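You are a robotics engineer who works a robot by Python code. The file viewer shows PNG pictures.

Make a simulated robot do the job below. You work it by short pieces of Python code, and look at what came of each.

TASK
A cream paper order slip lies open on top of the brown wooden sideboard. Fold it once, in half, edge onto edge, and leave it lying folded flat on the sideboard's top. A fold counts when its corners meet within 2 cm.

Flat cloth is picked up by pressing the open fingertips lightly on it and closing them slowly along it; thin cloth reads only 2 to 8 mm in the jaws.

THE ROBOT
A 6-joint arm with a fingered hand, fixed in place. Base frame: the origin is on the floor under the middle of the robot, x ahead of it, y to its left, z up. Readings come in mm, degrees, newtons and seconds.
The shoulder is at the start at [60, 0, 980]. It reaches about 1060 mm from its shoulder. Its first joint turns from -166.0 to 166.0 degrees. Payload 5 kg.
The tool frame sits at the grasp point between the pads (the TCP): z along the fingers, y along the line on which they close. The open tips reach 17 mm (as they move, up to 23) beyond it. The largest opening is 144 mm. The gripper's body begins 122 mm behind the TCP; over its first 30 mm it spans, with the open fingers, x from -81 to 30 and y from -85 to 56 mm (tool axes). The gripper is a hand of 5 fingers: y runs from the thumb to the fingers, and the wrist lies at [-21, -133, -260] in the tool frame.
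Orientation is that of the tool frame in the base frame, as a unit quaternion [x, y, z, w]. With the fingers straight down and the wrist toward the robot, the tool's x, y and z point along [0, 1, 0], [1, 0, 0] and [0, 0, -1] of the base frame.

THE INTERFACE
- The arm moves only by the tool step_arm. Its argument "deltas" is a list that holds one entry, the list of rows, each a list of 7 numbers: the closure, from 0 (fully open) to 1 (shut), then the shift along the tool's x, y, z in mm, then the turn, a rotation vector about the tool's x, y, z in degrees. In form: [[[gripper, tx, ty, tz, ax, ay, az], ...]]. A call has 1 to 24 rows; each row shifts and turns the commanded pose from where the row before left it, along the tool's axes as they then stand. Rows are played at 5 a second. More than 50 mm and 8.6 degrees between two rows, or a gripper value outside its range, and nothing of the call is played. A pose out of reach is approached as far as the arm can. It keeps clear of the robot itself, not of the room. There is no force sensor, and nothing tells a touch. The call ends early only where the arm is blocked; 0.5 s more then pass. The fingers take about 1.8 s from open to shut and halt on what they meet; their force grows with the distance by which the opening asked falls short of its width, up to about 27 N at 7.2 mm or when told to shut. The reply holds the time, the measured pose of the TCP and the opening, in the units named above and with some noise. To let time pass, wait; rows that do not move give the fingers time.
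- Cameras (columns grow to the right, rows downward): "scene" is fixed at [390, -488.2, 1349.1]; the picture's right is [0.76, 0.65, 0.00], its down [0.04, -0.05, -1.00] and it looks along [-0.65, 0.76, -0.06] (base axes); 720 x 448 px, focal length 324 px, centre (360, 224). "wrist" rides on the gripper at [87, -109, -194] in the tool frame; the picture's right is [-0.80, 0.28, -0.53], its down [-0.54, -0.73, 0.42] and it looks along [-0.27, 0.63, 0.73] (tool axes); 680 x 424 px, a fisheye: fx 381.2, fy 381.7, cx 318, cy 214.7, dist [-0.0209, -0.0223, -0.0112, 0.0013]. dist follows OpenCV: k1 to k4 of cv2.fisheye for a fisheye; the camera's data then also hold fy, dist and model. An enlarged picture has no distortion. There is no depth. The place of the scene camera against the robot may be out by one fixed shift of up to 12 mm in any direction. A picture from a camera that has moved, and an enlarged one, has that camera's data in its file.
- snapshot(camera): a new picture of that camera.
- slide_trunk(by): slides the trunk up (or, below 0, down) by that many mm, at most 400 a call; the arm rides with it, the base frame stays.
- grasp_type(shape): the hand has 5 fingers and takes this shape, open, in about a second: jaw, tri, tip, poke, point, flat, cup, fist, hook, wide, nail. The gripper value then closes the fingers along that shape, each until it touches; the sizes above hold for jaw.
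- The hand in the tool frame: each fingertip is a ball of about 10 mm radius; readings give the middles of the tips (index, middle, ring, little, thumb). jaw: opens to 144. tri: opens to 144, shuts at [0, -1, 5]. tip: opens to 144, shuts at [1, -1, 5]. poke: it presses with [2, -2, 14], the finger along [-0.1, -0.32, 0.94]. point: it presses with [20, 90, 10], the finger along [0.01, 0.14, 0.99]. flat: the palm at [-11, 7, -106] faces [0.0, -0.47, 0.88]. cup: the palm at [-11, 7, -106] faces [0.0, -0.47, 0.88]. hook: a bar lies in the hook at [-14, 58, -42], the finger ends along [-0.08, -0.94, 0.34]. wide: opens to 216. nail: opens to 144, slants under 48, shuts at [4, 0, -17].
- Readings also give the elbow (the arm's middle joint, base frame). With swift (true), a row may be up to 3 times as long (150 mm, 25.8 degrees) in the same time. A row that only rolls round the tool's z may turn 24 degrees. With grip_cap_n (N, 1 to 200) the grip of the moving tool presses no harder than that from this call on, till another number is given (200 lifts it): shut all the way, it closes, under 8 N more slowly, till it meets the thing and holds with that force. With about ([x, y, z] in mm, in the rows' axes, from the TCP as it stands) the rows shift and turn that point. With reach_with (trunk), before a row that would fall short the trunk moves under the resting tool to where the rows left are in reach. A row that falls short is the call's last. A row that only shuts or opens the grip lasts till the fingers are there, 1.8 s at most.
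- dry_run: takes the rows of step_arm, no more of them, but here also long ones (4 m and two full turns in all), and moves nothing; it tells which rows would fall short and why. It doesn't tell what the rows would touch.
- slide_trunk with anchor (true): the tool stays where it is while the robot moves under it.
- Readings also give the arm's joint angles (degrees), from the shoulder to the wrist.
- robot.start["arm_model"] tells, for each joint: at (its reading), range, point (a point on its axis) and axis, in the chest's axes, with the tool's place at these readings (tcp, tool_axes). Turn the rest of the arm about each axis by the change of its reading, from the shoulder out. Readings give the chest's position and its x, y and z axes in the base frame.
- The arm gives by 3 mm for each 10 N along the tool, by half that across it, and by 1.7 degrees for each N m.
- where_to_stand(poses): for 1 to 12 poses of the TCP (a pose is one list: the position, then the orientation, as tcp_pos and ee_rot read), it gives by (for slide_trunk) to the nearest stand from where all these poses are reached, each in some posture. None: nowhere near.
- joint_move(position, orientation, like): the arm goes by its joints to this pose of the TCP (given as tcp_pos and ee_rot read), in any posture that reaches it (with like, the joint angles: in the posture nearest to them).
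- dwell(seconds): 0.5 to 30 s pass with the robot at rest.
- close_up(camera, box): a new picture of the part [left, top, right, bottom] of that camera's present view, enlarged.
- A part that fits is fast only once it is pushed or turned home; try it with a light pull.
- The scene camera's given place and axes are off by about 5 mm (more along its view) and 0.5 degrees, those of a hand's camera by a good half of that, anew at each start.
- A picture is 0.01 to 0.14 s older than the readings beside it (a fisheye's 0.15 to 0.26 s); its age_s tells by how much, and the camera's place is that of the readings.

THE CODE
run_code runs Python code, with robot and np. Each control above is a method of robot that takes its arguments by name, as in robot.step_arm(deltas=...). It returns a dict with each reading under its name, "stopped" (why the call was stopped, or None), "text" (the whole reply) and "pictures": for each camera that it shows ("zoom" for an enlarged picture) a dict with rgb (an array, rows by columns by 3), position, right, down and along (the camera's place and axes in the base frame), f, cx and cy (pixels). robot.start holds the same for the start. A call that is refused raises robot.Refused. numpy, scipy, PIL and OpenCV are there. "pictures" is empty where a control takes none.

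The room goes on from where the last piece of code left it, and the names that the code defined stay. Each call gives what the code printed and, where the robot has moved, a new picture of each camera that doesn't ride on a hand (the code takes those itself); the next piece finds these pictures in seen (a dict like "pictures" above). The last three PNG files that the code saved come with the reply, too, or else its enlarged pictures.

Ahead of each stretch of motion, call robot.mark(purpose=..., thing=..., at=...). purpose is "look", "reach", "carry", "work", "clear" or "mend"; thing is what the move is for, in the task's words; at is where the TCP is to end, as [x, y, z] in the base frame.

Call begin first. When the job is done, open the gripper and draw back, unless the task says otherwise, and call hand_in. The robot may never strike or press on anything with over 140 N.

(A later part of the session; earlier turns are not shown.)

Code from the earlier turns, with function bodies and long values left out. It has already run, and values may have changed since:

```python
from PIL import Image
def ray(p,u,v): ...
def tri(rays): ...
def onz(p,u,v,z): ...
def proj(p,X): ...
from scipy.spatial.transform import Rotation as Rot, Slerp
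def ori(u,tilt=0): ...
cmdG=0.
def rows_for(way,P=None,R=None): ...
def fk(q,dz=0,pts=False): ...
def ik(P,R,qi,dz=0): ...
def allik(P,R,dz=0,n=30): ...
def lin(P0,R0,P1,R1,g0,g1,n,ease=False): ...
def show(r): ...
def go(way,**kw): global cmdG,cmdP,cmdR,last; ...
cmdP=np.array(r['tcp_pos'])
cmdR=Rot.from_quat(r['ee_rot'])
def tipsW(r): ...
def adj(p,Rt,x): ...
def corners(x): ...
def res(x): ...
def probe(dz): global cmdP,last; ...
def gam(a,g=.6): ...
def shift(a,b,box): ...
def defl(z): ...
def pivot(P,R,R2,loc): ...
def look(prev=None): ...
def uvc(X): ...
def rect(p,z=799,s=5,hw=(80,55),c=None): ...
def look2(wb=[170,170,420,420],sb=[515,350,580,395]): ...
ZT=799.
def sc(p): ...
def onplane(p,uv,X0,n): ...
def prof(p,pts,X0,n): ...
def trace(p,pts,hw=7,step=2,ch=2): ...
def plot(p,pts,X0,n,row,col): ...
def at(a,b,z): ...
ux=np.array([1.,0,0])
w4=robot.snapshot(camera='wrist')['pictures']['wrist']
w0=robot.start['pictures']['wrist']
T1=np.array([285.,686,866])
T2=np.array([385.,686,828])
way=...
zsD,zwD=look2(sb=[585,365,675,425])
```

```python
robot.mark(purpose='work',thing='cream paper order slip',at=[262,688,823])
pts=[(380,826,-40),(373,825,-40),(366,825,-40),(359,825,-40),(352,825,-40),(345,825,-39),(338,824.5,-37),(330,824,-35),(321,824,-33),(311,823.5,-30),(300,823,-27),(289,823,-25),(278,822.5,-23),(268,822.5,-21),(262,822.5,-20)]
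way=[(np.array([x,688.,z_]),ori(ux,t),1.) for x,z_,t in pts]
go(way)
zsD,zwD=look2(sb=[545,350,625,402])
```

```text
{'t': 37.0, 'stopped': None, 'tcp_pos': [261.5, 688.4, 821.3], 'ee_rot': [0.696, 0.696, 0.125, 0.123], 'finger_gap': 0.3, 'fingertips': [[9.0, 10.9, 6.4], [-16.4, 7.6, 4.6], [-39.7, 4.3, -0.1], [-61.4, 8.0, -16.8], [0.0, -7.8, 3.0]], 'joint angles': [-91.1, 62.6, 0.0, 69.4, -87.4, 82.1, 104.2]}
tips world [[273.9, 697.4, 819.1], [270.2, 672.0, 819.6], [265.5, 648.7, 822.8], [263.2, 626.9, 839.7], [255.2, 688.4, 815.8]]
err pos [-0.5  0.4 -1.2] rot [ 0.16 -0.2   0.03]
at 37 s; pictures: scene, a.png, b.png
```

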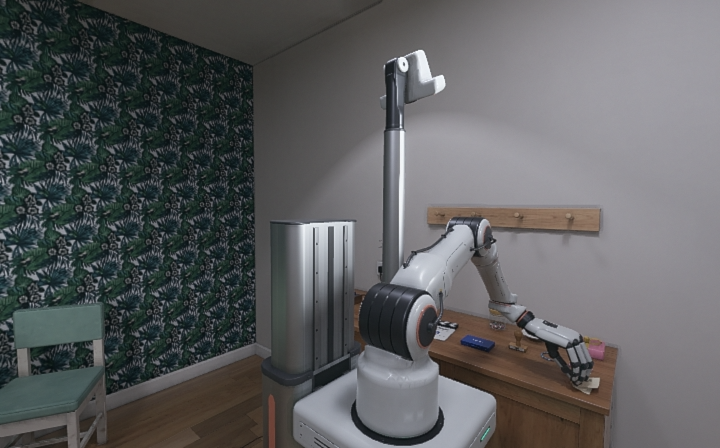

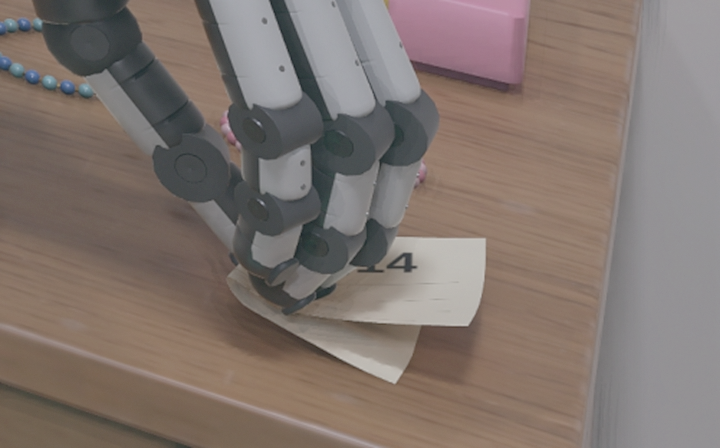

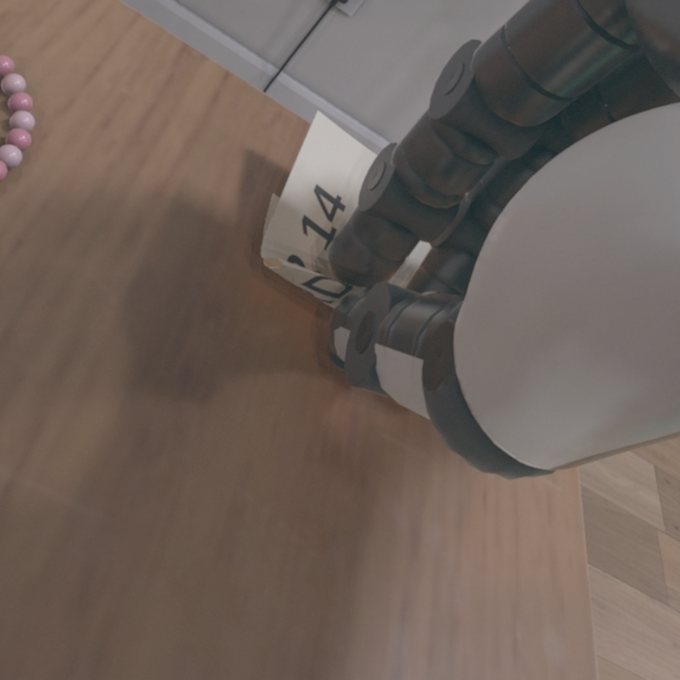

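```python
zsE=robot.close_up(camera='scene',box=[565,372,605,398])['pictures']['zoom'];Image.fromarray(gam(zsE['rgb'],.7)).save('a.png')
zwE=robot.close_up(camera='wrist',box=[255,205,345,300])['pictures']['zoom'];Image.fromarray(gam(zwE['rgb'],.55)).save('b.png')
X,e=tri([ray(zwD,318,111),ray(sc(zsD),485,238)]);print('TR',X.round(1),e)
print('BL',onz(sc(zsD),396,383,ZT).round(1),'TL',onz(zwD,273,194,ZT).round(1))
print('BR',onplane(sc(zsD),(469,326),X-[0,75,0],np.array([0,1.,0])).round(1),'crest front',onplane(sc(zsD),(228,278),X-[0,75,0],np.array([0,1.,0])).round(1))
```

```text
TR [315.2 723.8 822.6] [np.float64(0.6560867347992912), np.float64(0.6560867347991223)]
BL [297.5 645.9 799. ] TL [298.1 721.2 799. ]
BR [316.3 648.8 824.6] crest front [248.6 648.8 816.4]
at 37 s; pictures: a.png, b.png
```

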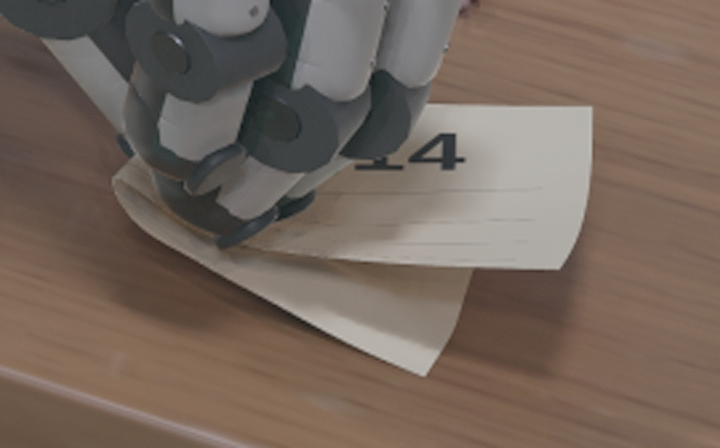

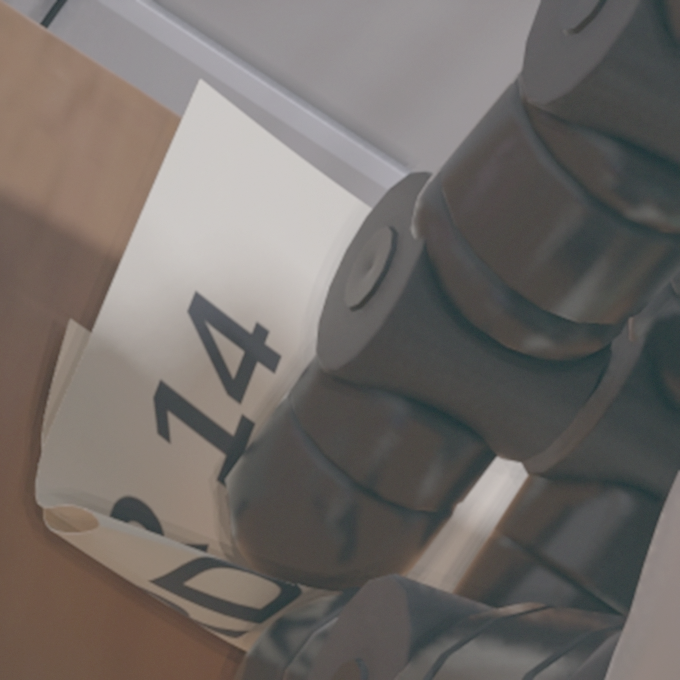

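```python
robot.mark(purpose='work',thing='cream paper order slip',at=[258,688,842])
pts=[(261,823,-18,.95),(260,824.5,-14,.89),(259,827,-10,.83),(258,833,-5,.79),(258,842,0,.77)]
go([(np.array([x,688.,z_]),ori(ux,t),g) for x,z_,t,g in pts],grip_cap_n=200)
zsD,zwD=look2(sb=[555,360,615,400])
```

```text
{'t': 38.5, 'stopped': None, 'tcp_pos': [259.1, 686.7, 842.0], 'ee_rot': [0.707, 0.707, 0.0, -0.003], 'finger_gap': 30.0, 'fingertips': [[8.4, 26.2, 6.5], [-15.9, 26.0, 6.2], [-39.1, 26.7, 0.0], [-61.4, 29.8, -16.6], [0.3, -27.9, 3.4]], 'joint angles': [-84.3, 54.2, 0.0, 71.8, -63.1, 68.6, 91.1]}
tips world [[285.3, 695.1, 835.4], [285.1, 670.8, 835.6], [285.8, 647.6, 841.7], [289.0, 625.2, 858.2], [231.2, 687.0, 838.7]]
err pos [ 1.1 -1.3  0. ] rot [0.24 0.24 0.  ]
at 38 s; pictures: scene, a.png, b.png
```

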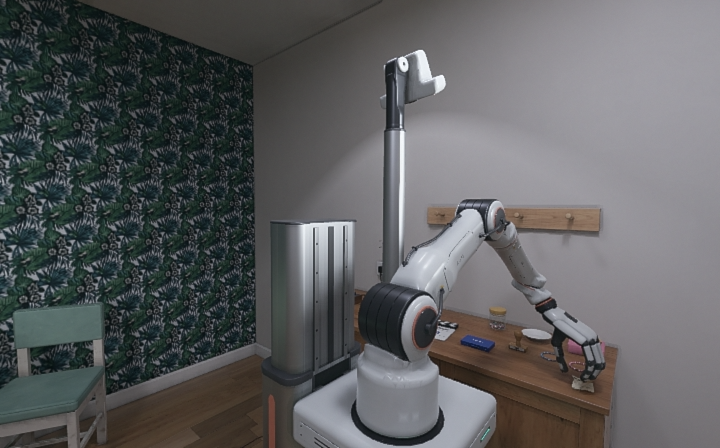

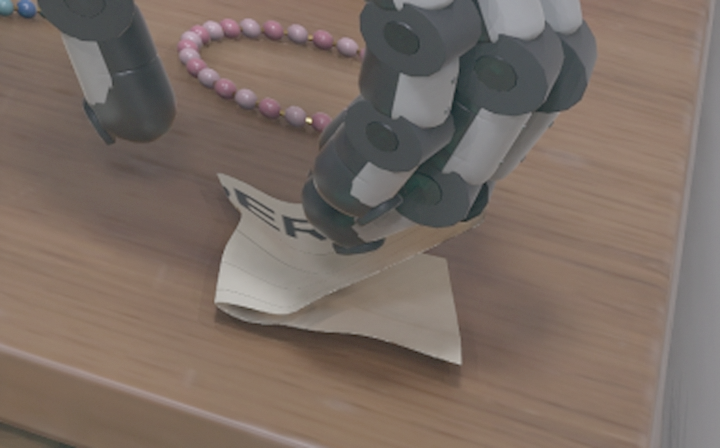

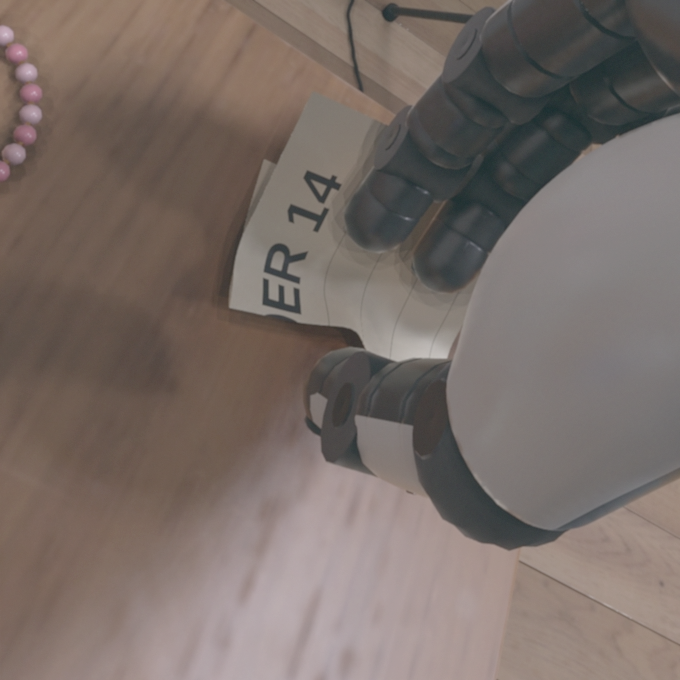

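```python
def fing(x,y,z,t,g,yaw=ux):
    "TCP pose that puts the line of the index/middle tip centres at x,z (y = TCP's y)"
    R=ori(yaw,t);return (np.array([x,y,z])-R.apply([0,82-71.5*g,6.2]),R,g)
robot.mark(purpose='work',thing='cream paper order slip',at=[float(a) for a in fing(285,688.5,812,8,.68)[0]])
go([fing(285,688.5,z_,t,g) for z_,t,g in((831,2,.74),(825,5,.71),(819,7,.68),(814,8,.68),(810.5,8,.68))])
zsD,zwD=look2(sb=[555,360,615,400])
```

```text
{'t': 39.9, 'stopped': None, 'tcp_pos': [253.4, 687.3, 823.0], 'ee_rot': [0.706, 0.705, -0.05, -0.05], 'finger_gap': 44.6, 'fingertips': [[8.4, 32.2, 5.9], [-16.3, 31.7, 6.0], [-38.2, 34.4, -0.3], [-60.3, 37.5, -17.1], [0.1, -33.4, 3.8]], 'joint angles': [-81.6, 55.6, 0.0, 69.9, -53.1, 65.0, 84.8]}
tips world [[284.5, 695.7, 812.6], [283.9, 671.0, 812.6], [287.4, 649.1, 818.4], [292.9, 626.9, 834.6], [219.8, 687.4, 823.9]]
err pos [ 0.6 -1.2  1.7] rot [-0.01  0.11 -0.08]
at 40 s; pictures: scene, a.png, b.png
```

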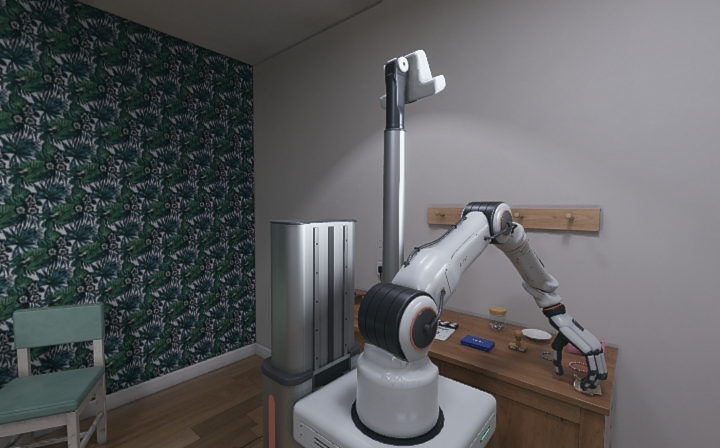

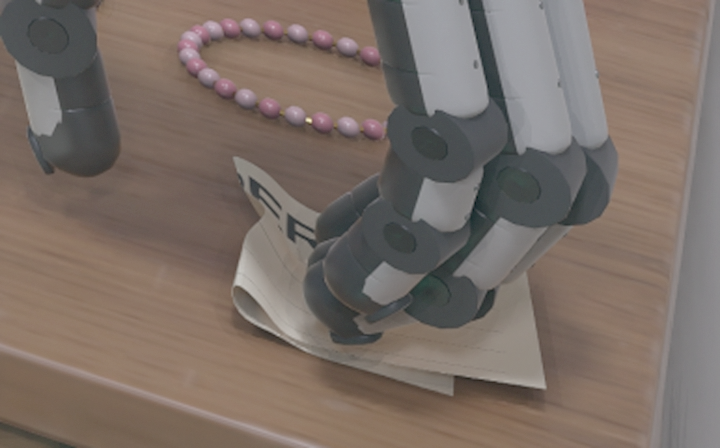

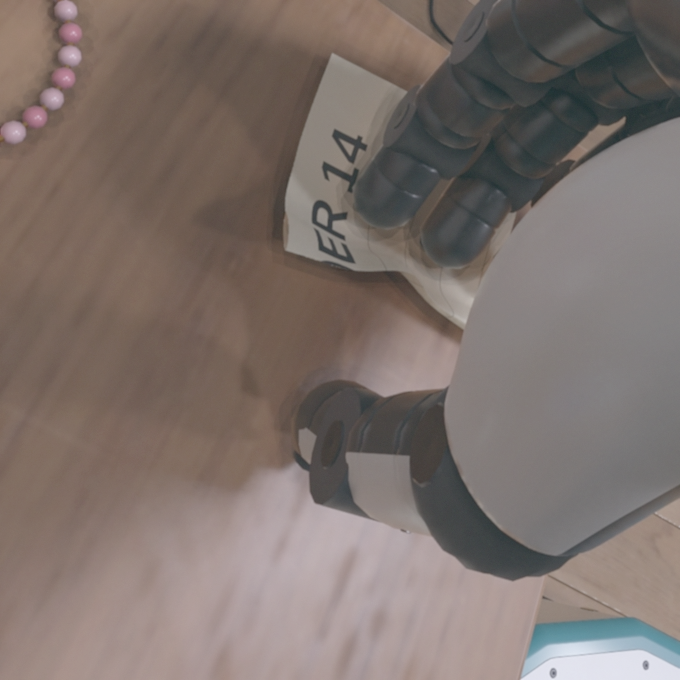

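```python
def fr(p,*uv,z=ZT): return onz(sc(p),*uv,z)[:2].round(1).tolist()
print('before BL',fr(zsD,453,394),'BR',fr(zsD,546,388,z=803))
robot.mark(purpose='work',thing='cream paper order slip',at=[float(a) for a in fing(276,688.5,812,8,.68)[0]])
go([fing(x,688.5,809.5,8,.68) for x in(284,282,280,278,276)])
zsD,zwD=look2(sb=[555,360,615,400])
```

```text
before BL [307.0, 649.2] BR [325.5, 659.7]
{'t': 41.4, 'stopped': None, 'tcp_pos': [244.8, 688.7, 822.4], 'ee_rot': [0.706, 0.705, -0.049, -0.05], 'finger_gap': 46.8, 'fingertips': [[8.6, 33.8, 5.7], [-16.3, 31.7, 6.0], [-38.2, 34.4, -0.3], [-60.3, 37.5, -17.1], [0.1, -35.4, 4.8]], 'joint angles': [-82.4, 55.5, 0.0, 70.2, -53.3, 65.2, 85.6]}
tips world [[277.5, 697.3, 812.0], [275.3, 672.4, 812.0], [278.8, 650.5, 817.8], [284.2, 628.3, 834.0], [209.1, 688.9, 822.6]]
err pos [1.  0.2 2.1] rot [ 0.08  0.03 -0.09]
at 41 s; pictures: scene, a.png, b.png
```

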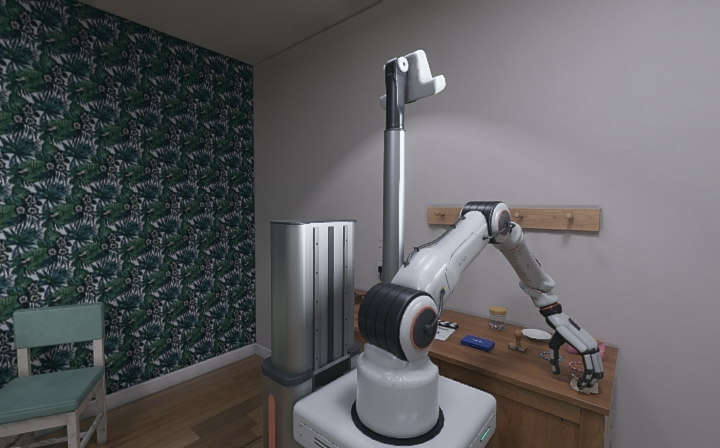

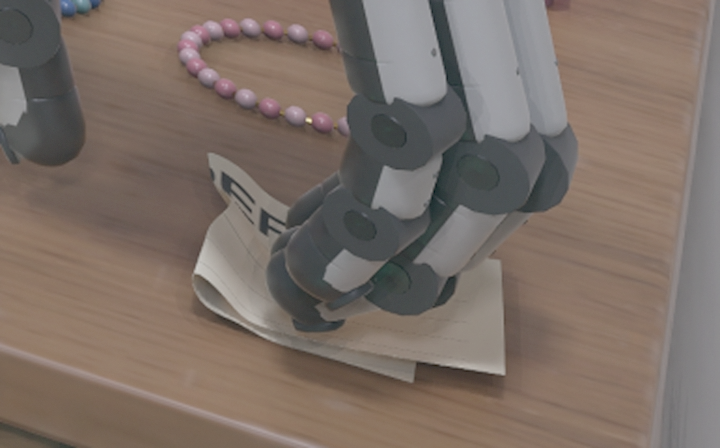

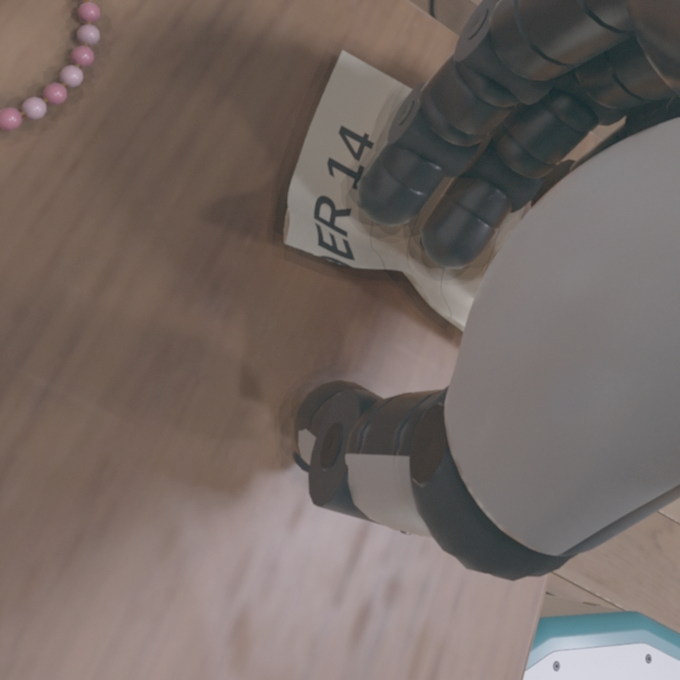

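```python
X,e=tri([ray(zwD,343,50),ray(sc(zsD),500,260)]);print('TR',X.round(1),e)
X,e=tri([ray(zwD,285,244),ray(sc(zsD),208,153)]);print('crest back',X.round(1),e)
print('BL',fr(zsD,414,381),'BR',[fr(zsD,506,376,z=z_) for z_ in(800,803,806)])
T=np.array([268.,688,843])
robot.mark(purpose='work',thing='cream paper order slip',at=[float(a) for a in T])
P1=cmdP+[0,0,9]
go([(cmdP+[0,0,3],cmdR,.68),(P1,cmdR,.68),(np.array([249.,688,837]),ori(ux,6),.74),(np.array([258.,688,842]),ori(ux,3),.81),(T,ori(ux,0),.87)])
zsD,zwD=look2(sb=[555,360,615,400])
```

```text
TR [311.3 726.  803.1] [np.float64(0.14742039634076748), np.float64(0.14742039634079065)]
crest back [243.9 717.4 813.4] [np.float64(0.5030766395724223), np.float64(0.5030766395724877)]
BL [298.7, 649.7] BR [[316.9, 665.8], [317.2, 659.6], [317.5, 653.3]]
{'t': 42.9, 'stopped': None, 'tcp_pos': [268.8, 686.0, 842.5], 'ee_rot': [0.707, 0.707, -0.003, -0.002], 'finger_gap': 24.7, 'fingertips': [[9.0, 21.4, 6.0], [-16.6, 21.5, 4.9], [-39.7, 20.9, 0.2], [-59.8, 23.7, -16.8], [-0.4, -22.1, 4.3]], 'joint angles': [-83.4, 54.4, 0.0, 71.3, -62.8, 68.4, 89.9]}
tips world [[290.2, 695.0, 836.3], [290.3, 669.4, 837.5], [289.7, 646.3, 842.2], [292.6, 626.2, 859.2], [246.7, 685.6, 838.4]]
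err pos [ 0.8 -2.  -0.5] rot [-0.08  0.41  0.  ]
at 43 s; pictures: scene, a.png, b.png
```

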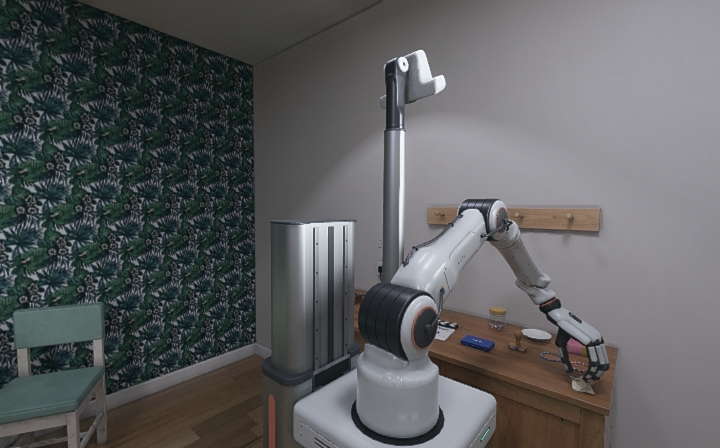

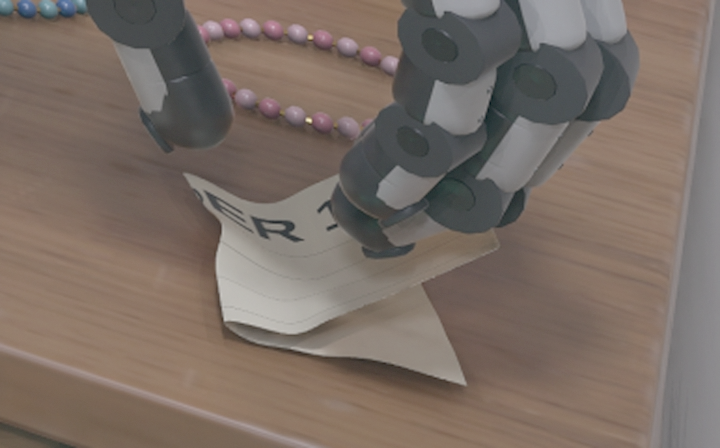

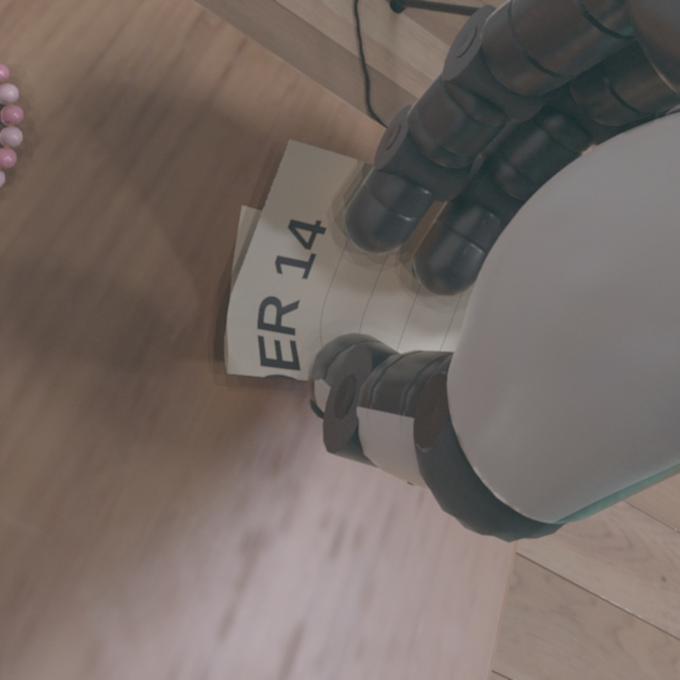

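```python
X,e=tri([ray(zwD,226,374),ray(sc(zsD),184,173)]);print('crest back',X.round(1),e)
print('TL',onz(zwD,241,205,ZT).round(1),'BL',fr(zsD,466,385),'crest front',[fr(zsD,224,321,z=z_) for z_ in(800,805,810)])
print('TR',[onz(zwD,289,140,z_).round(1) for z_ in(815,820,825,830)])
print('BR',[fr(zsD,498,249,z=z_) for z_ in(820,825,830,835)])
```

```text
crest back [239.9 709.6 809.4] [np.float64(0.08803011853427588), np.float64(0.08803011853425372)]
TL [291.6 724.8 799. ] BL [309.2, 656.2] crest front [[257.2, 648.4], [258.3, 638.1], [259.4, 627.9]]
TR [array([310.7, 723.8, 815. ]), array([307.3, 724.9, 820. ]), array([303.9, 726. , 825. ]), array([300.5, 727.1, 830. ])]
BR [[312.4, 694.7], [313.0, 683.6], [313.6, 672.5], [314.3, 661.5]]
at 43 s; pictures: none, as the robot has not moved
```

```python
a=np.radians(14);u=np.array([np.cos(a),np.sin(a),0]);v=np.array([-u[1],u[0],0]);ctr=np.array([248.5,673.5,ZT])
robot.mark(purpose='work',thing='cream paper order slip',at=[float(x) for x in at(27,2,817)])
Rn=ori(u,-.5)
way=lin(cmdP,cmdR,at(27,2,841),Rn,cmdG,.895,3)+[(at(27,2,z_),Rn,.895) for z_ in(834,827,821,816,812)]
go(way)
zsD,zwD=look2(sb=[555,360,615,400])
```

```text
{'t': 45.0, 'stopped': None, 'tcp_pos': [272.5, 683.7, 816.9], 'ee_rot': [0.615, 0.789, 0.005, -0.001], 'finger_gap': 15.2, 'fingertips': [[9.2, 16.9, 6.1], [-16.3, 17.2, 6.1], [-39.6, 17.8, -0.3], [-59.9, 20.8, -16.9], [-0.9, -18.1, 3.6]], 'joint angles': [-81.9, 52.0, 0.0, 80.5, -66.5, 52.1, 92.3]}
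tips world [[286.7, 696.8, 811.0], [293.2, 672.1, 810.8], [299.4, 649.6, 817.0], [307.2, 630.5, 833.5], [255.2, 678.4, 813.2]]
err pos [-1.7  1.7  4.9] rot [0.4  0.22 0.13]
at 45 s; pictures: scene, a.png, b.png
```

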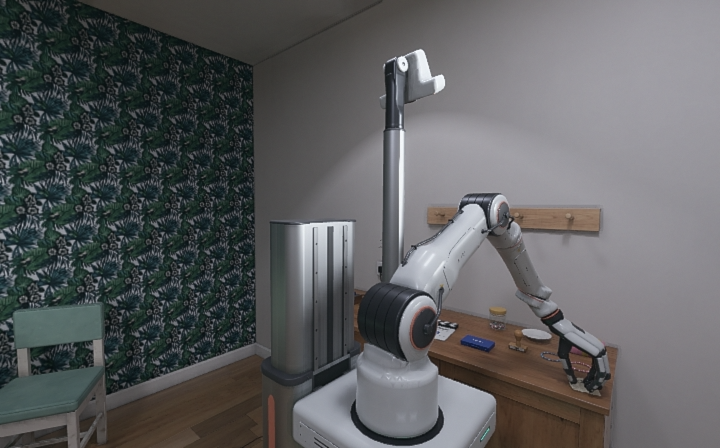

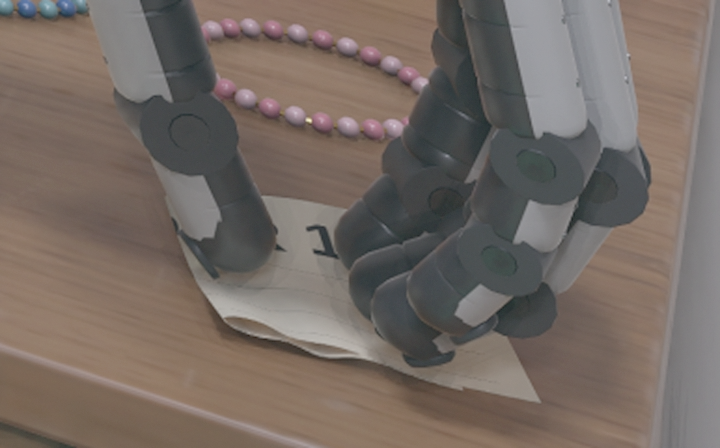

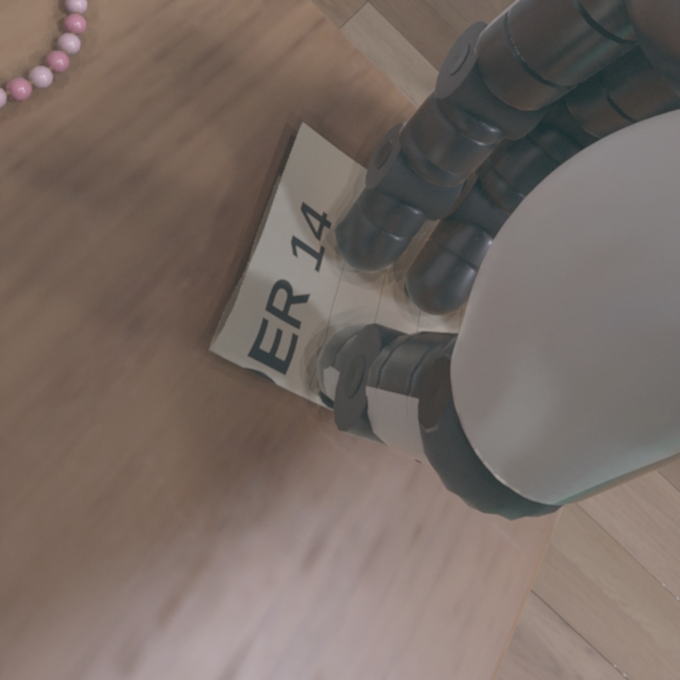

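```python
print('BL',fr(zsD,463,391),'BR',fr(zsD,541,403,z=800.5))
robot.dwell(seconds=3)
robot.mark(purpose='clear',thing='cream paper order slip',at=[float(x) for x in at(27,2,855)])
go([(at(27,2,z_),cmdR,.895) for z_ in(816,821,828,837,847,855)])
zsD,zwD=look2(sb=[555,360,615,400])
```

```text
BL [308.8, 652.5] BR [324.8, 655.9]
{'t': 49.7, 'stopped': None, 'tcp_pos': [274.7, 680.7, 855.3], 'ee_rot': [0.615, 0.788, 0.005, 0.001], 'finger_gap': 13.8, 'fingertips': [[8.4, 17.4, 5.6], [-15.9, 18.6, 5.0], [-39.2, 17.6, 0.0], [-61.0, 21.1, -16.9], [-0.3, -18.9, 4.4]], 'joint angles': [-81.9, 47.9, 0.0, 81.8, -65.1, 54.4, 88.5]}
tips world [[289.6, 693.1, 849.9], [296.6, 669.8, 850.4], [301.3, 646.9, 855.3], [309.9, 626.5, 872.1], [256.5, 675.8, 850.7]]
err pos [ 0.5 -1.3  0.3] rot [0.26 0.04 0.06]
at 50 s; pictures: scene, a.png, b.png
```

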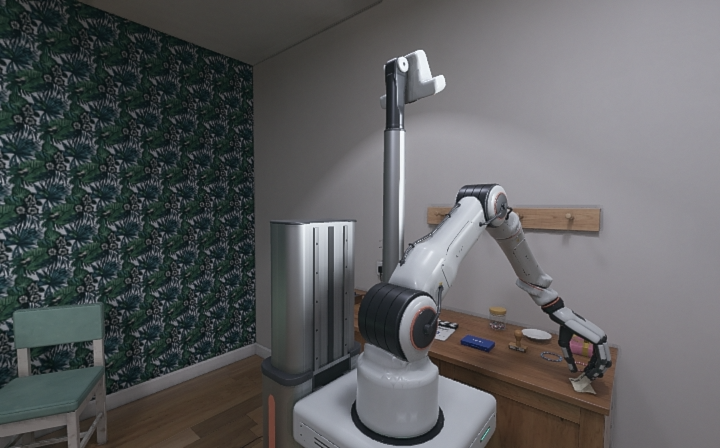

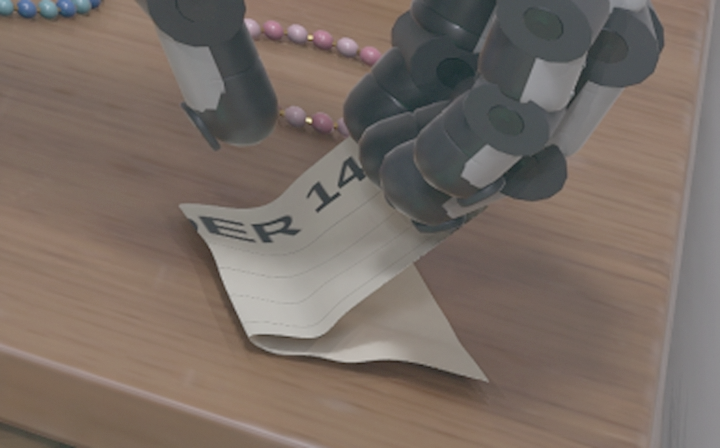

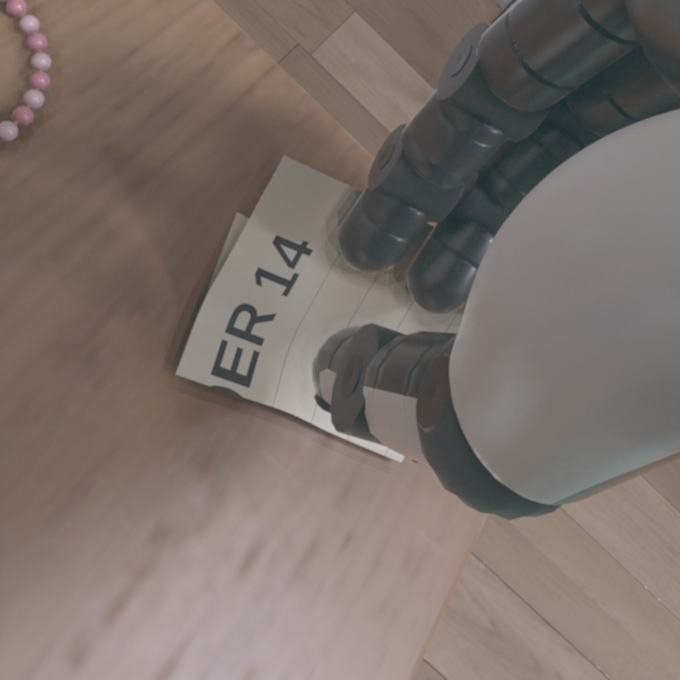

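```python
X,e=tri([ray(zwD,176,375),ray(sc(zsD),179,205)]);print('crest back',X.round(1),e);cb=X
X,e=tri([ray(zwD,403,462),ray(sc(zsD),249,337)]);print('crest front',X.round(1),e);cf=X
X,e=tri([ray(zwD,224,263),ray(sc(zsD),281,197)]);print('kink back?',X.round(1),e)
TLp=onz(zwD,237,212,ZT);BLp=onz(sc(zsD),488,381,ZT);print('TL',TLp.round(1),'BL',BLp.round(1))
print('edge',[onz(zwD,*q,ZT).round(1) for q in((215,0),(290,80),(370,160),(487,516),(412,679))])
print('edge scene',[fr(zsD,*q) for q in((712,0),(683,200),(650,440))])
vv=(cb-cf);vv[2]=0;vv/=np.linalg.norm(vv);print(np.degrees(np.arctan2(-vv[0],vv[1])))
print('front top');u=np.array([vv[1],-vv[0],0]);v=vv;ctr=(cb+cf)/2;ctr[2]=ZT
prof(sc(zsD),[(249,337),(270,335),(295,338),(315,338),(325,333),(350,309),(400,274),(440,244),(486,208)],cf,vv)
print('front bottom');prof(sc(zsD),[(249,337),(256,346),(275,353),(310,357),(345,362),(375,361),(400,360),(440,368),(488,381)],cf,vv)
qn=np.array(last['joint angles'])
for x,z_,tl in((300,817,0),(355,817,0),(355,812,25),(352,806,45),(350,804,55)):
    qq,e=ik(np.array([x,690,z_]),ori(ux,tl),qn,160);print(x,z_,tl,qq.round(0),round(e,1))
```

```text
crest back [239.4 705.  801.8] [np.float64(0.06912151517479857), np.float64(0.06912151517480082)]
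crest front [264.7 634.2 804.8] [np.float64(0.3612811505488685), np.float64(0.3612811505488561)]
kink back? [265.7 715.4 810.1] [np.float64(4.029201632306666), np.float64(4.0292016323065525)]
TL [292.1 723.2 799. ] BL [313.4 662.1 799. ]
edge [array([348.7, 780.6, 799. ]), array([346.4, 741.5, 799. ]), array([345.7, 700.4, 799. ]), array([274. , 597.6, 799. ]), array([221.9, 597.8, 799. ])]
edge scene [[348.6, 963.4], [347.6, 806.8], [347.0, 657.0]]
19.6673750392765
front top
   (249, 337) [ -0.3 -37.5] 5.7 s 0
   (270, 335) [  4.3 -37.5] 7.2 s 4.9
   (295, 338) [  9.9 -37.5] 7.6 s 10.5
   (315, 338) [ 14.3 -37.5] 8.5 s 15.0
   (325, 333) [ 16.5 -37.5] 10.3 s 17.8
   (350, 309) [ 21.7 -37.5] 17.8 s 27.0
   (400, 274) [ 32.3 -37.5] 29.4 s 42.7
   (440, 244) [ 40.7 -37.5] 39.0 s 55.5
   (486, 208) [ 50.3 -37.5] 50.5 s 70.4
front bottom
   (249, 337) [ -0.3 -37.5] 5.7 s 0
   (256, 346) [  1.3 -37.5] 3.6 s 2.7
   (275, 353) [  5.6 -37.5] 2.6 s 7.1
   (310, 357) [ 13.4 -37.5] 3.2 s 14.9
   (345, 362) [ 21.1 -37.5] 3.5 s 22.6
   (375, 361) [ 27.7 -37.5] 5.1 s 29.4
   (400, 360) [ 33.1 -37.5] 6.5 s 35.0
   (440, 368) [ 41.9 -37.5] 6.2 s 43.8
   (488, 381) [ 52.3 -37.5] 4.9 s 54.3
300 817 0 [-81.  59.   0.  67. -63.  66.  90.] 0.0
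355 817 0 [-76.  61.   0.  64. -63.  65.  86.] 0.0
355 812 25 [-67.  66.   0.  50. -32.  71.  53.] 0.0
352 806 45 [-60.  88.   0.  12. -24. 101.  28.] 2.2
350 804 55 [-57.  89.   0.  12. -18. 104.  24.] 20.1
at 50 s; pictures: none, as the robot has not moved
```

```python
qn=np.array(last['joint angles'])
for y in(650,660):
  for x,z_,tl in((354,806,42),(354,805,50)):
    qq,e=ik(np.array([x,y,z_]),ori(ux,tl),qn,160);print(y,x,z_,tl,qq.round(0),round(e,1))
Rn=ori(u,-1)
robot.mark(purpose='work',thing='cream paper order slip',at=[float(x) for x in at(16,5,817)])
way=lin(cmdP,cmdR,at(16,5,846),Rn,cmdG,.965,3)+[(at(16,5,z_),Rn,.965) for z_ in(837,829,822,817,813)]
go(way)
zsD,zwD=look2(sb=[555,360,615,400],wb=[200,200,380,380])
Image.fromarray(rect(zwD,z=801,c=at(30,0,ZT))).save('c.png');print([uvc(t).tolist() for t in tipsW(last)])
```

```text
650 354 806 42 [-60.  68.   0.  48. -17.  78.  35.] 0.0
650 354 805 50 [-57.  76.   0.  36. -16.  90.  27.] 0.0
660 354 806 42 [-60.  70.   0.  44. -18.  81.  35.] 0.0
660 354 805 50 [-57.  79.   0.  29. -17.  95.  26.] 0.0
{'t': 51.5, 'stopped': None, 'tcp_pos': [264.4, 680.7, 816.6], 'ee_rot': [0.575, 0.818, 0.005, 0.004], 'finger_gap': 5.5, 'fingertips': [[8.0, 12.1, 5.5], [-16.7, 12.1, 5.4], [-39.2, 13.0, 0.3], [-60.5, 16.2, -16.9], [-0.2, -12.5, 4.3]], 'joint angles': [-82.2, 50.2, 0.0, 84.2, -68.5, 47.5, 92.5]}
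tips world [[273.1, 692.3, 811.2], [281.5, 669.1, 811.4], [289.9, 648.2, 816.5], [299.9, 629.2, 833.8], [252.8, 676.3, 812.1]]
err pos [-1.   1.   3.6] rot [-0.13  0.24  0.12]
[[27.5, 14.3], [27.6, -10.4], [28.5, -32.9], [31.5, -54.2], [2.9, 6.1]]
at 52 s; pictures: scene, a.png, b.png, c.png
```

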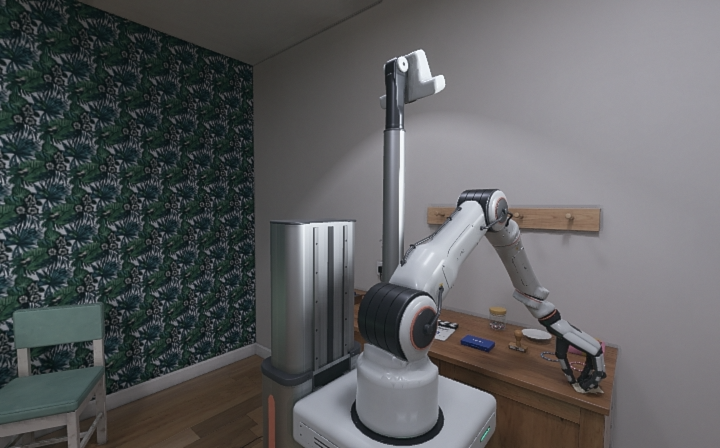

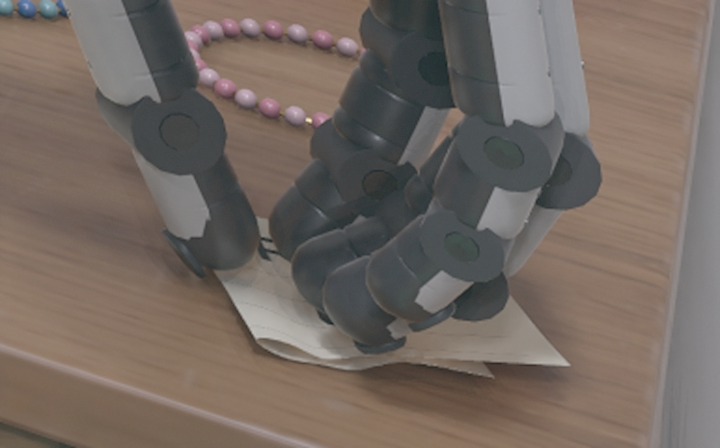

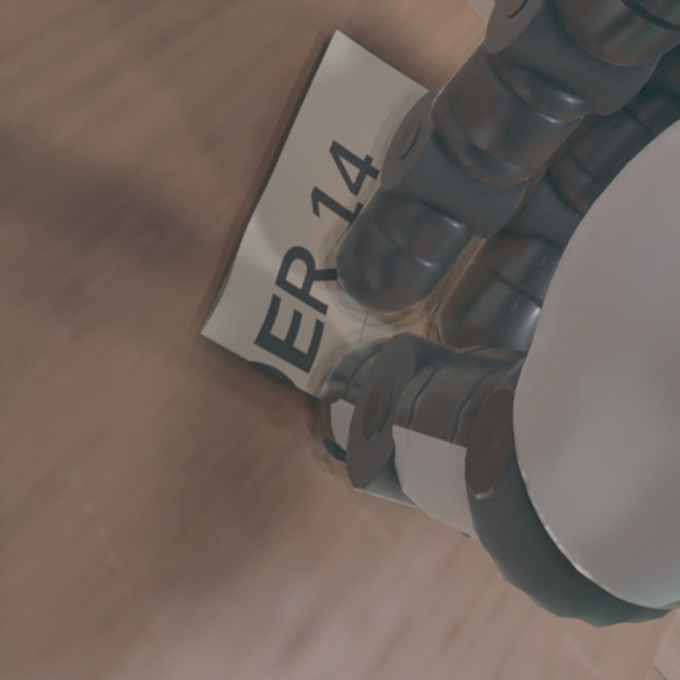

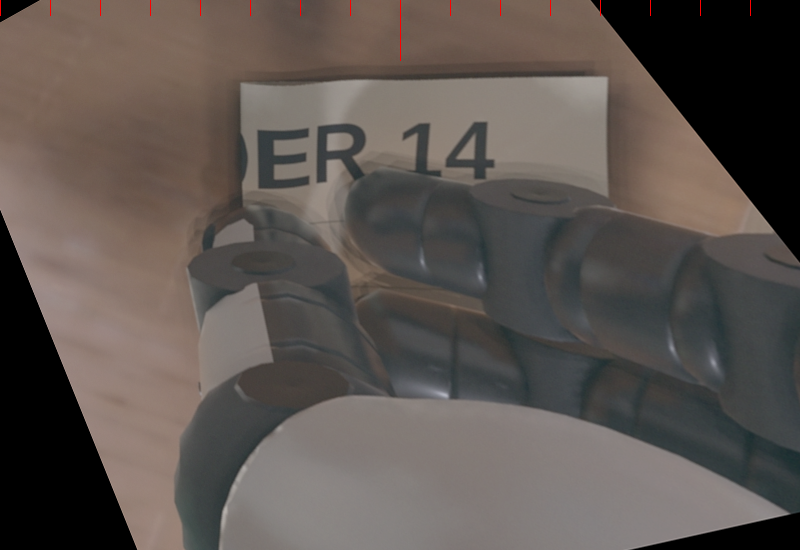

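```python
T=np.array([343.,662,813])
robot.mark(purpose='carry',thing='cream paper order slip',at=[343,662,817])
Rf=ori(ux,-1);sl=Slerp([0,1],Rot.concatenate([cmdR,Rf]));P0=cmdP.copy();way=[]
for k in range(1,13):
    s=k/12;s=.5*s+.5*(3*s*s-2*s**3);sr=min(1,s/.7)
    way.append((P0+(T-P0)*np.array([s,sr,s]),sl(sr),cmdG))
go(way)
zsD,zwD=look2(sb=[585,378,635,418],wb=[200,200,380,380])
u=ux.copy();v=np.array([0,1.,0]);ctr=np.array([348.,657,ZT])
Image.fromarray(rect(zwD,z=800)).save('c.png');print([uvc(t).tolist() for t in tipsW(last)])
```

```text
{'t': 54.5, 'stopped': None, 'tcp_pos': [342.4, 663.7, 819.1], 'ee_rot': [0.706, 0.708, 0.005, 0.0], 'finger_gap': 5.5, 'fingertips': [[7.7, 12.9, 4.5], [-15.9, 12.7, 4.8], [-39.2, 13.0, 0.3], [-60.5, 16.2, -16.9], [-0.3, -15.6, 4.7]], 'joint angles': [-77.0, 55.3, 0.0, 74.0, -64.8, 60.9, 91.9]}
tips world [[355.3, 671.5, 814.7], [355.2, 647.9, 814.3], [355.5, 624.5, 818.6], [358.7, 603.1, 835.7], [326.8, 663.4, 814.3]]
err pos [-0.6  1.7  6.1] rot [0.4  0.59 0.17]
[[7.3, 14.5], [7.2, -9.1], [7.5, -32.5], [10.7, -53.9], [-21.2, 6.4]]
at 55 s; pictures: scene, a.png, b.png, c.png
```

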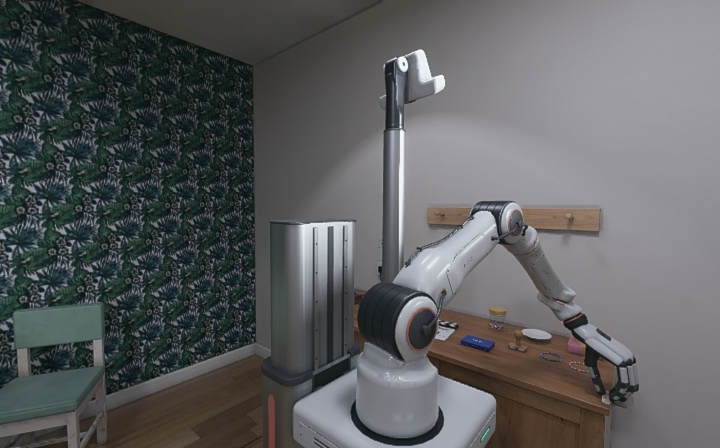

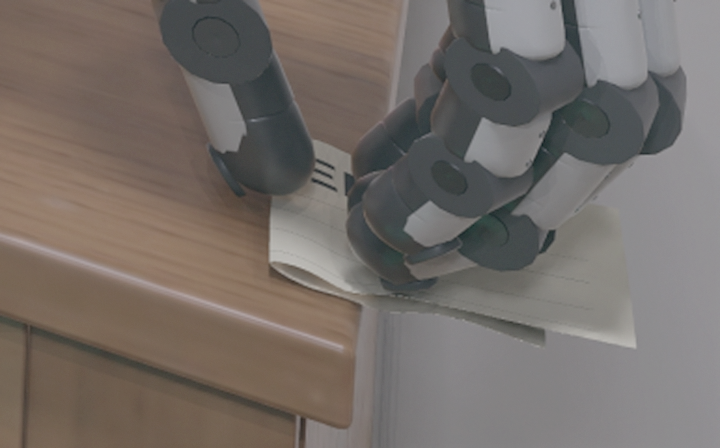

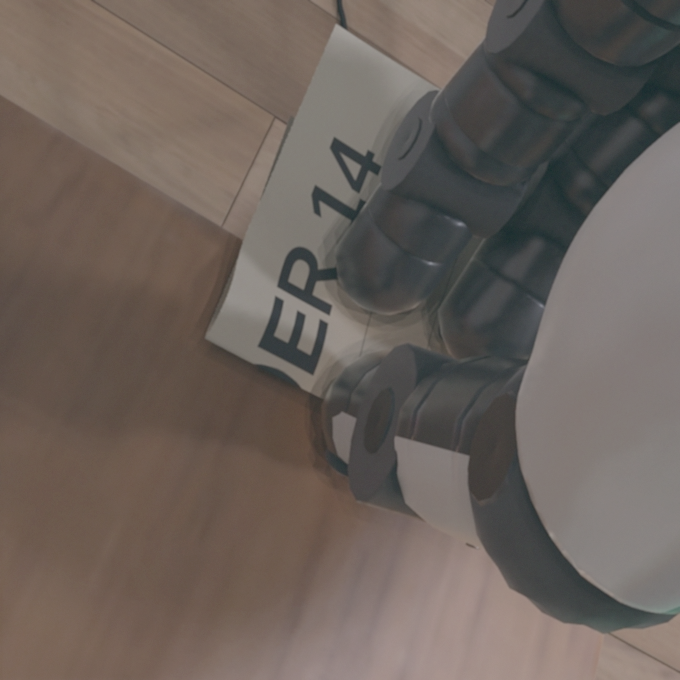

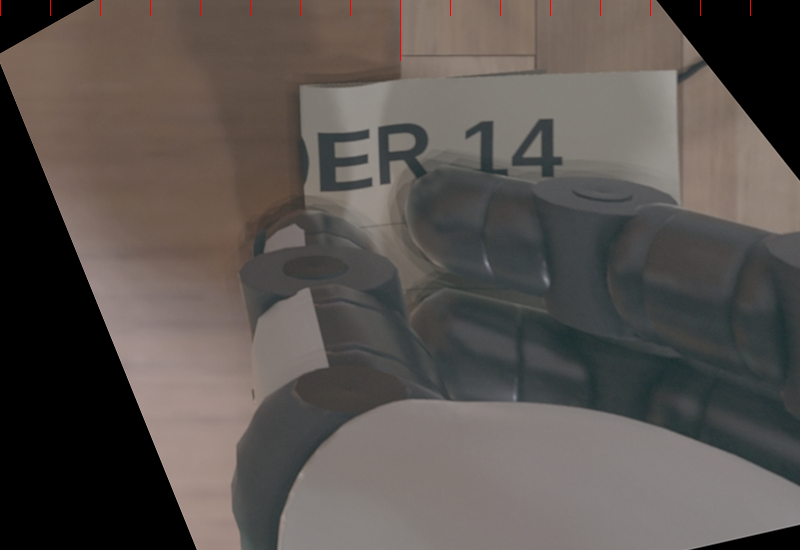

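```python
TH=np.array([0,-12.5,4.3])
def thumb(x,z,t,g=.965,y=662.): R=ori(ux,t);return (np.array([x,y,z])-R.apply(TH),R,g)
print(cmdP+cmdR.apply(TH))
robot.mark(purpose='work',thing='cream paper order slip',at=[float(a) for a in thumb(343,814,45)[0]])
go([thumb(x,z_,t) for x,z_,t in((331.5,809,3),(333,809.3,7),(335,809.6,11),(337,809.8,15),(338.2,810,19),(339,810,23))])
zsD,zwD=look2(sb=[585,378,635,418],wb=[200,200,380,380])
Image.fromarray(rect(zwD,z=800)).save('c.png');print([uvc(t).tolist() for t in tipsW(last)])
```

```text
[330.57694916 662.         808.48249983]
{'t': 56.2, 'stopped': None, 'tcp_pos': [351.8, 663.4, 808.8], 'ee_rot': [0.692, 0.693, -0.141, -0.142], 'finger_gap': 6.1, 'fingertips': [[8.1, 13.2, 6.2], [-15.7, 14.4, 6.3], [-39.2, 13.0, 0.3], [-60.5, 16.2, -16.9], [0.2, -12.7, 4.3]], 'joint angles': [-67.0, 59.3, 0.0, 62.6, -32.8, 62.5, 59.1]}
tips world [[361.5, 671.5, 797.9], [362.6, 647.7, 797.3], [363.7, 624.2, 803.4], [373.4, 602.9, 817.9], [338.4, 663.6, 809.8]]
err pos [-0.4  1.4 -0.3] rot [0.1  0.1  0.06]
[[13.5, 14.5], [14.6, -9.3], [15.7, -32.8], [25.4, -54.1], [-9.6, 6.6]]
at 56 s; pictures: scene, a.png, b.png, c.png
```

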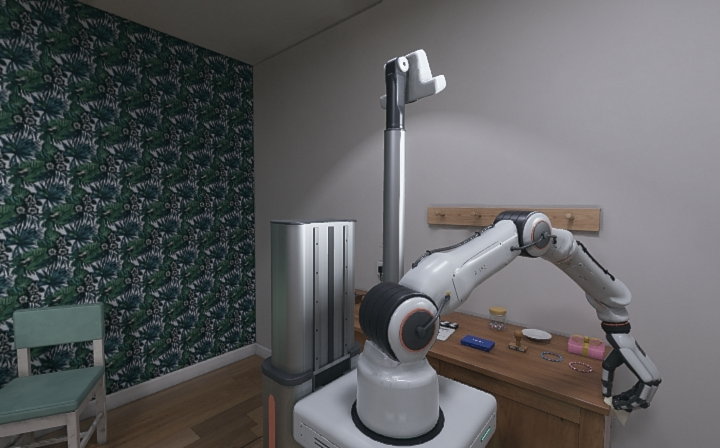

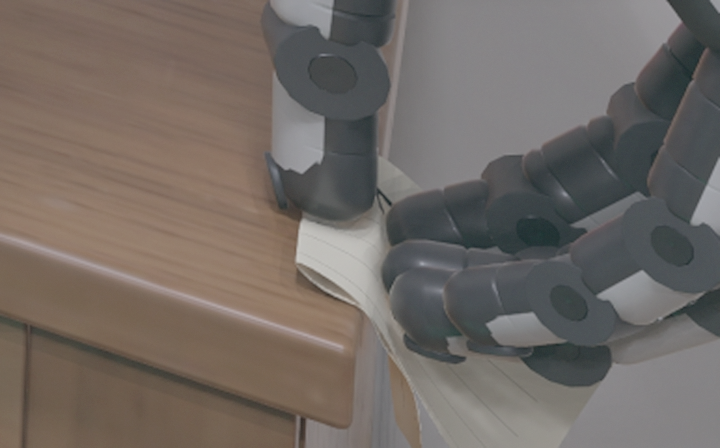

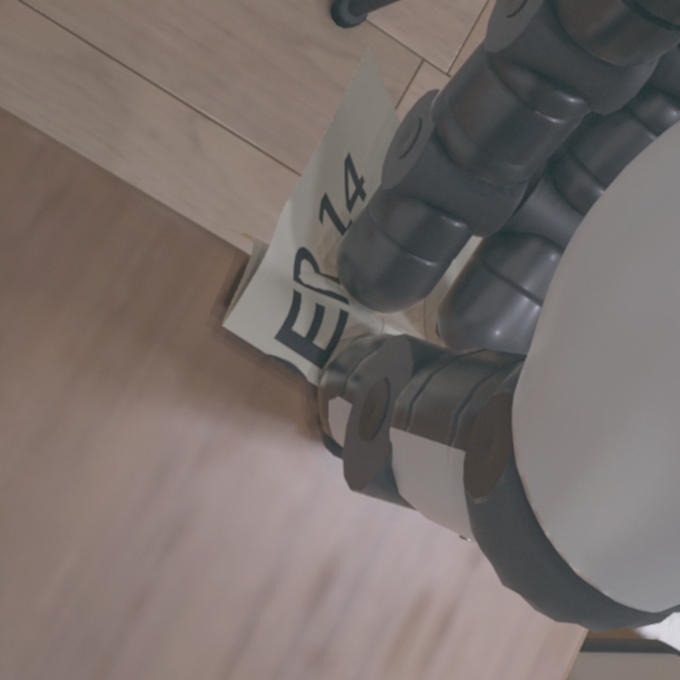

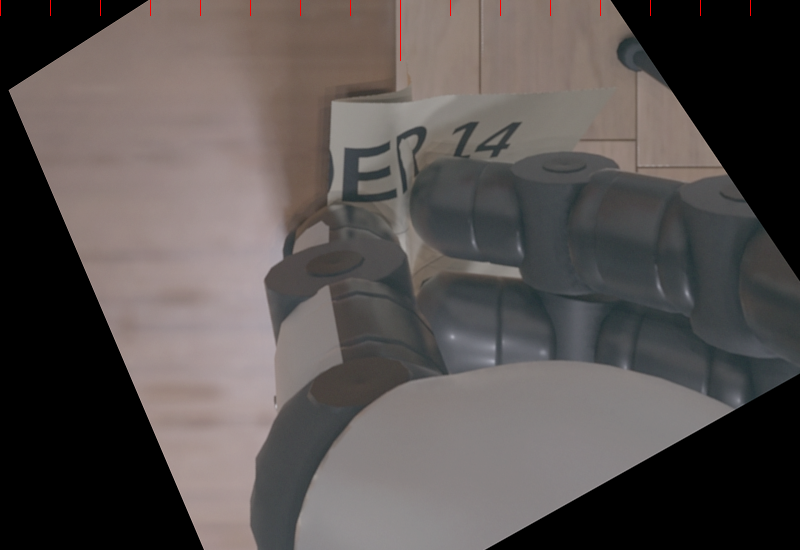

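```python
go([thumb(339,808,23),thumb(339,806.5,23)])
zsD,zwD=look2(sb=[590,385,640,435],wb=[200,200,380,380])
```

```text
{'t': 57.2, 'stopped': None, 'tcp_pos': [355.1, 662.7, 809.3], 'ee_rot': [0.692, 0.693, -0.139, -0.144], 'finger_gap': 4.3, 'fingertips': [[8.0, 11.5, 6.1], [-16.4, 13.1, 5.8], [-39.2, 13.0, 0.3], [-60.5, 16.2, -16.9], [0.1, -14.3, 4.1]], 'joint angles': [-66.9, 59.4, 0.0, 62.4, -32.7, 62.3, 59.1]}
tips world [[363.3, 670.8, 799.2], [364.9, 646.4, 798.7], [366.9, 623.5, 803.6], [376.6, 602.1, 818.1], [340.3, 662.8, 811.1]]
err pos [2.9 0.7 3.7] rot [ 0.41  0.1  -0.  ]
at 57 s; pictures: scene, a.png, b.png
```

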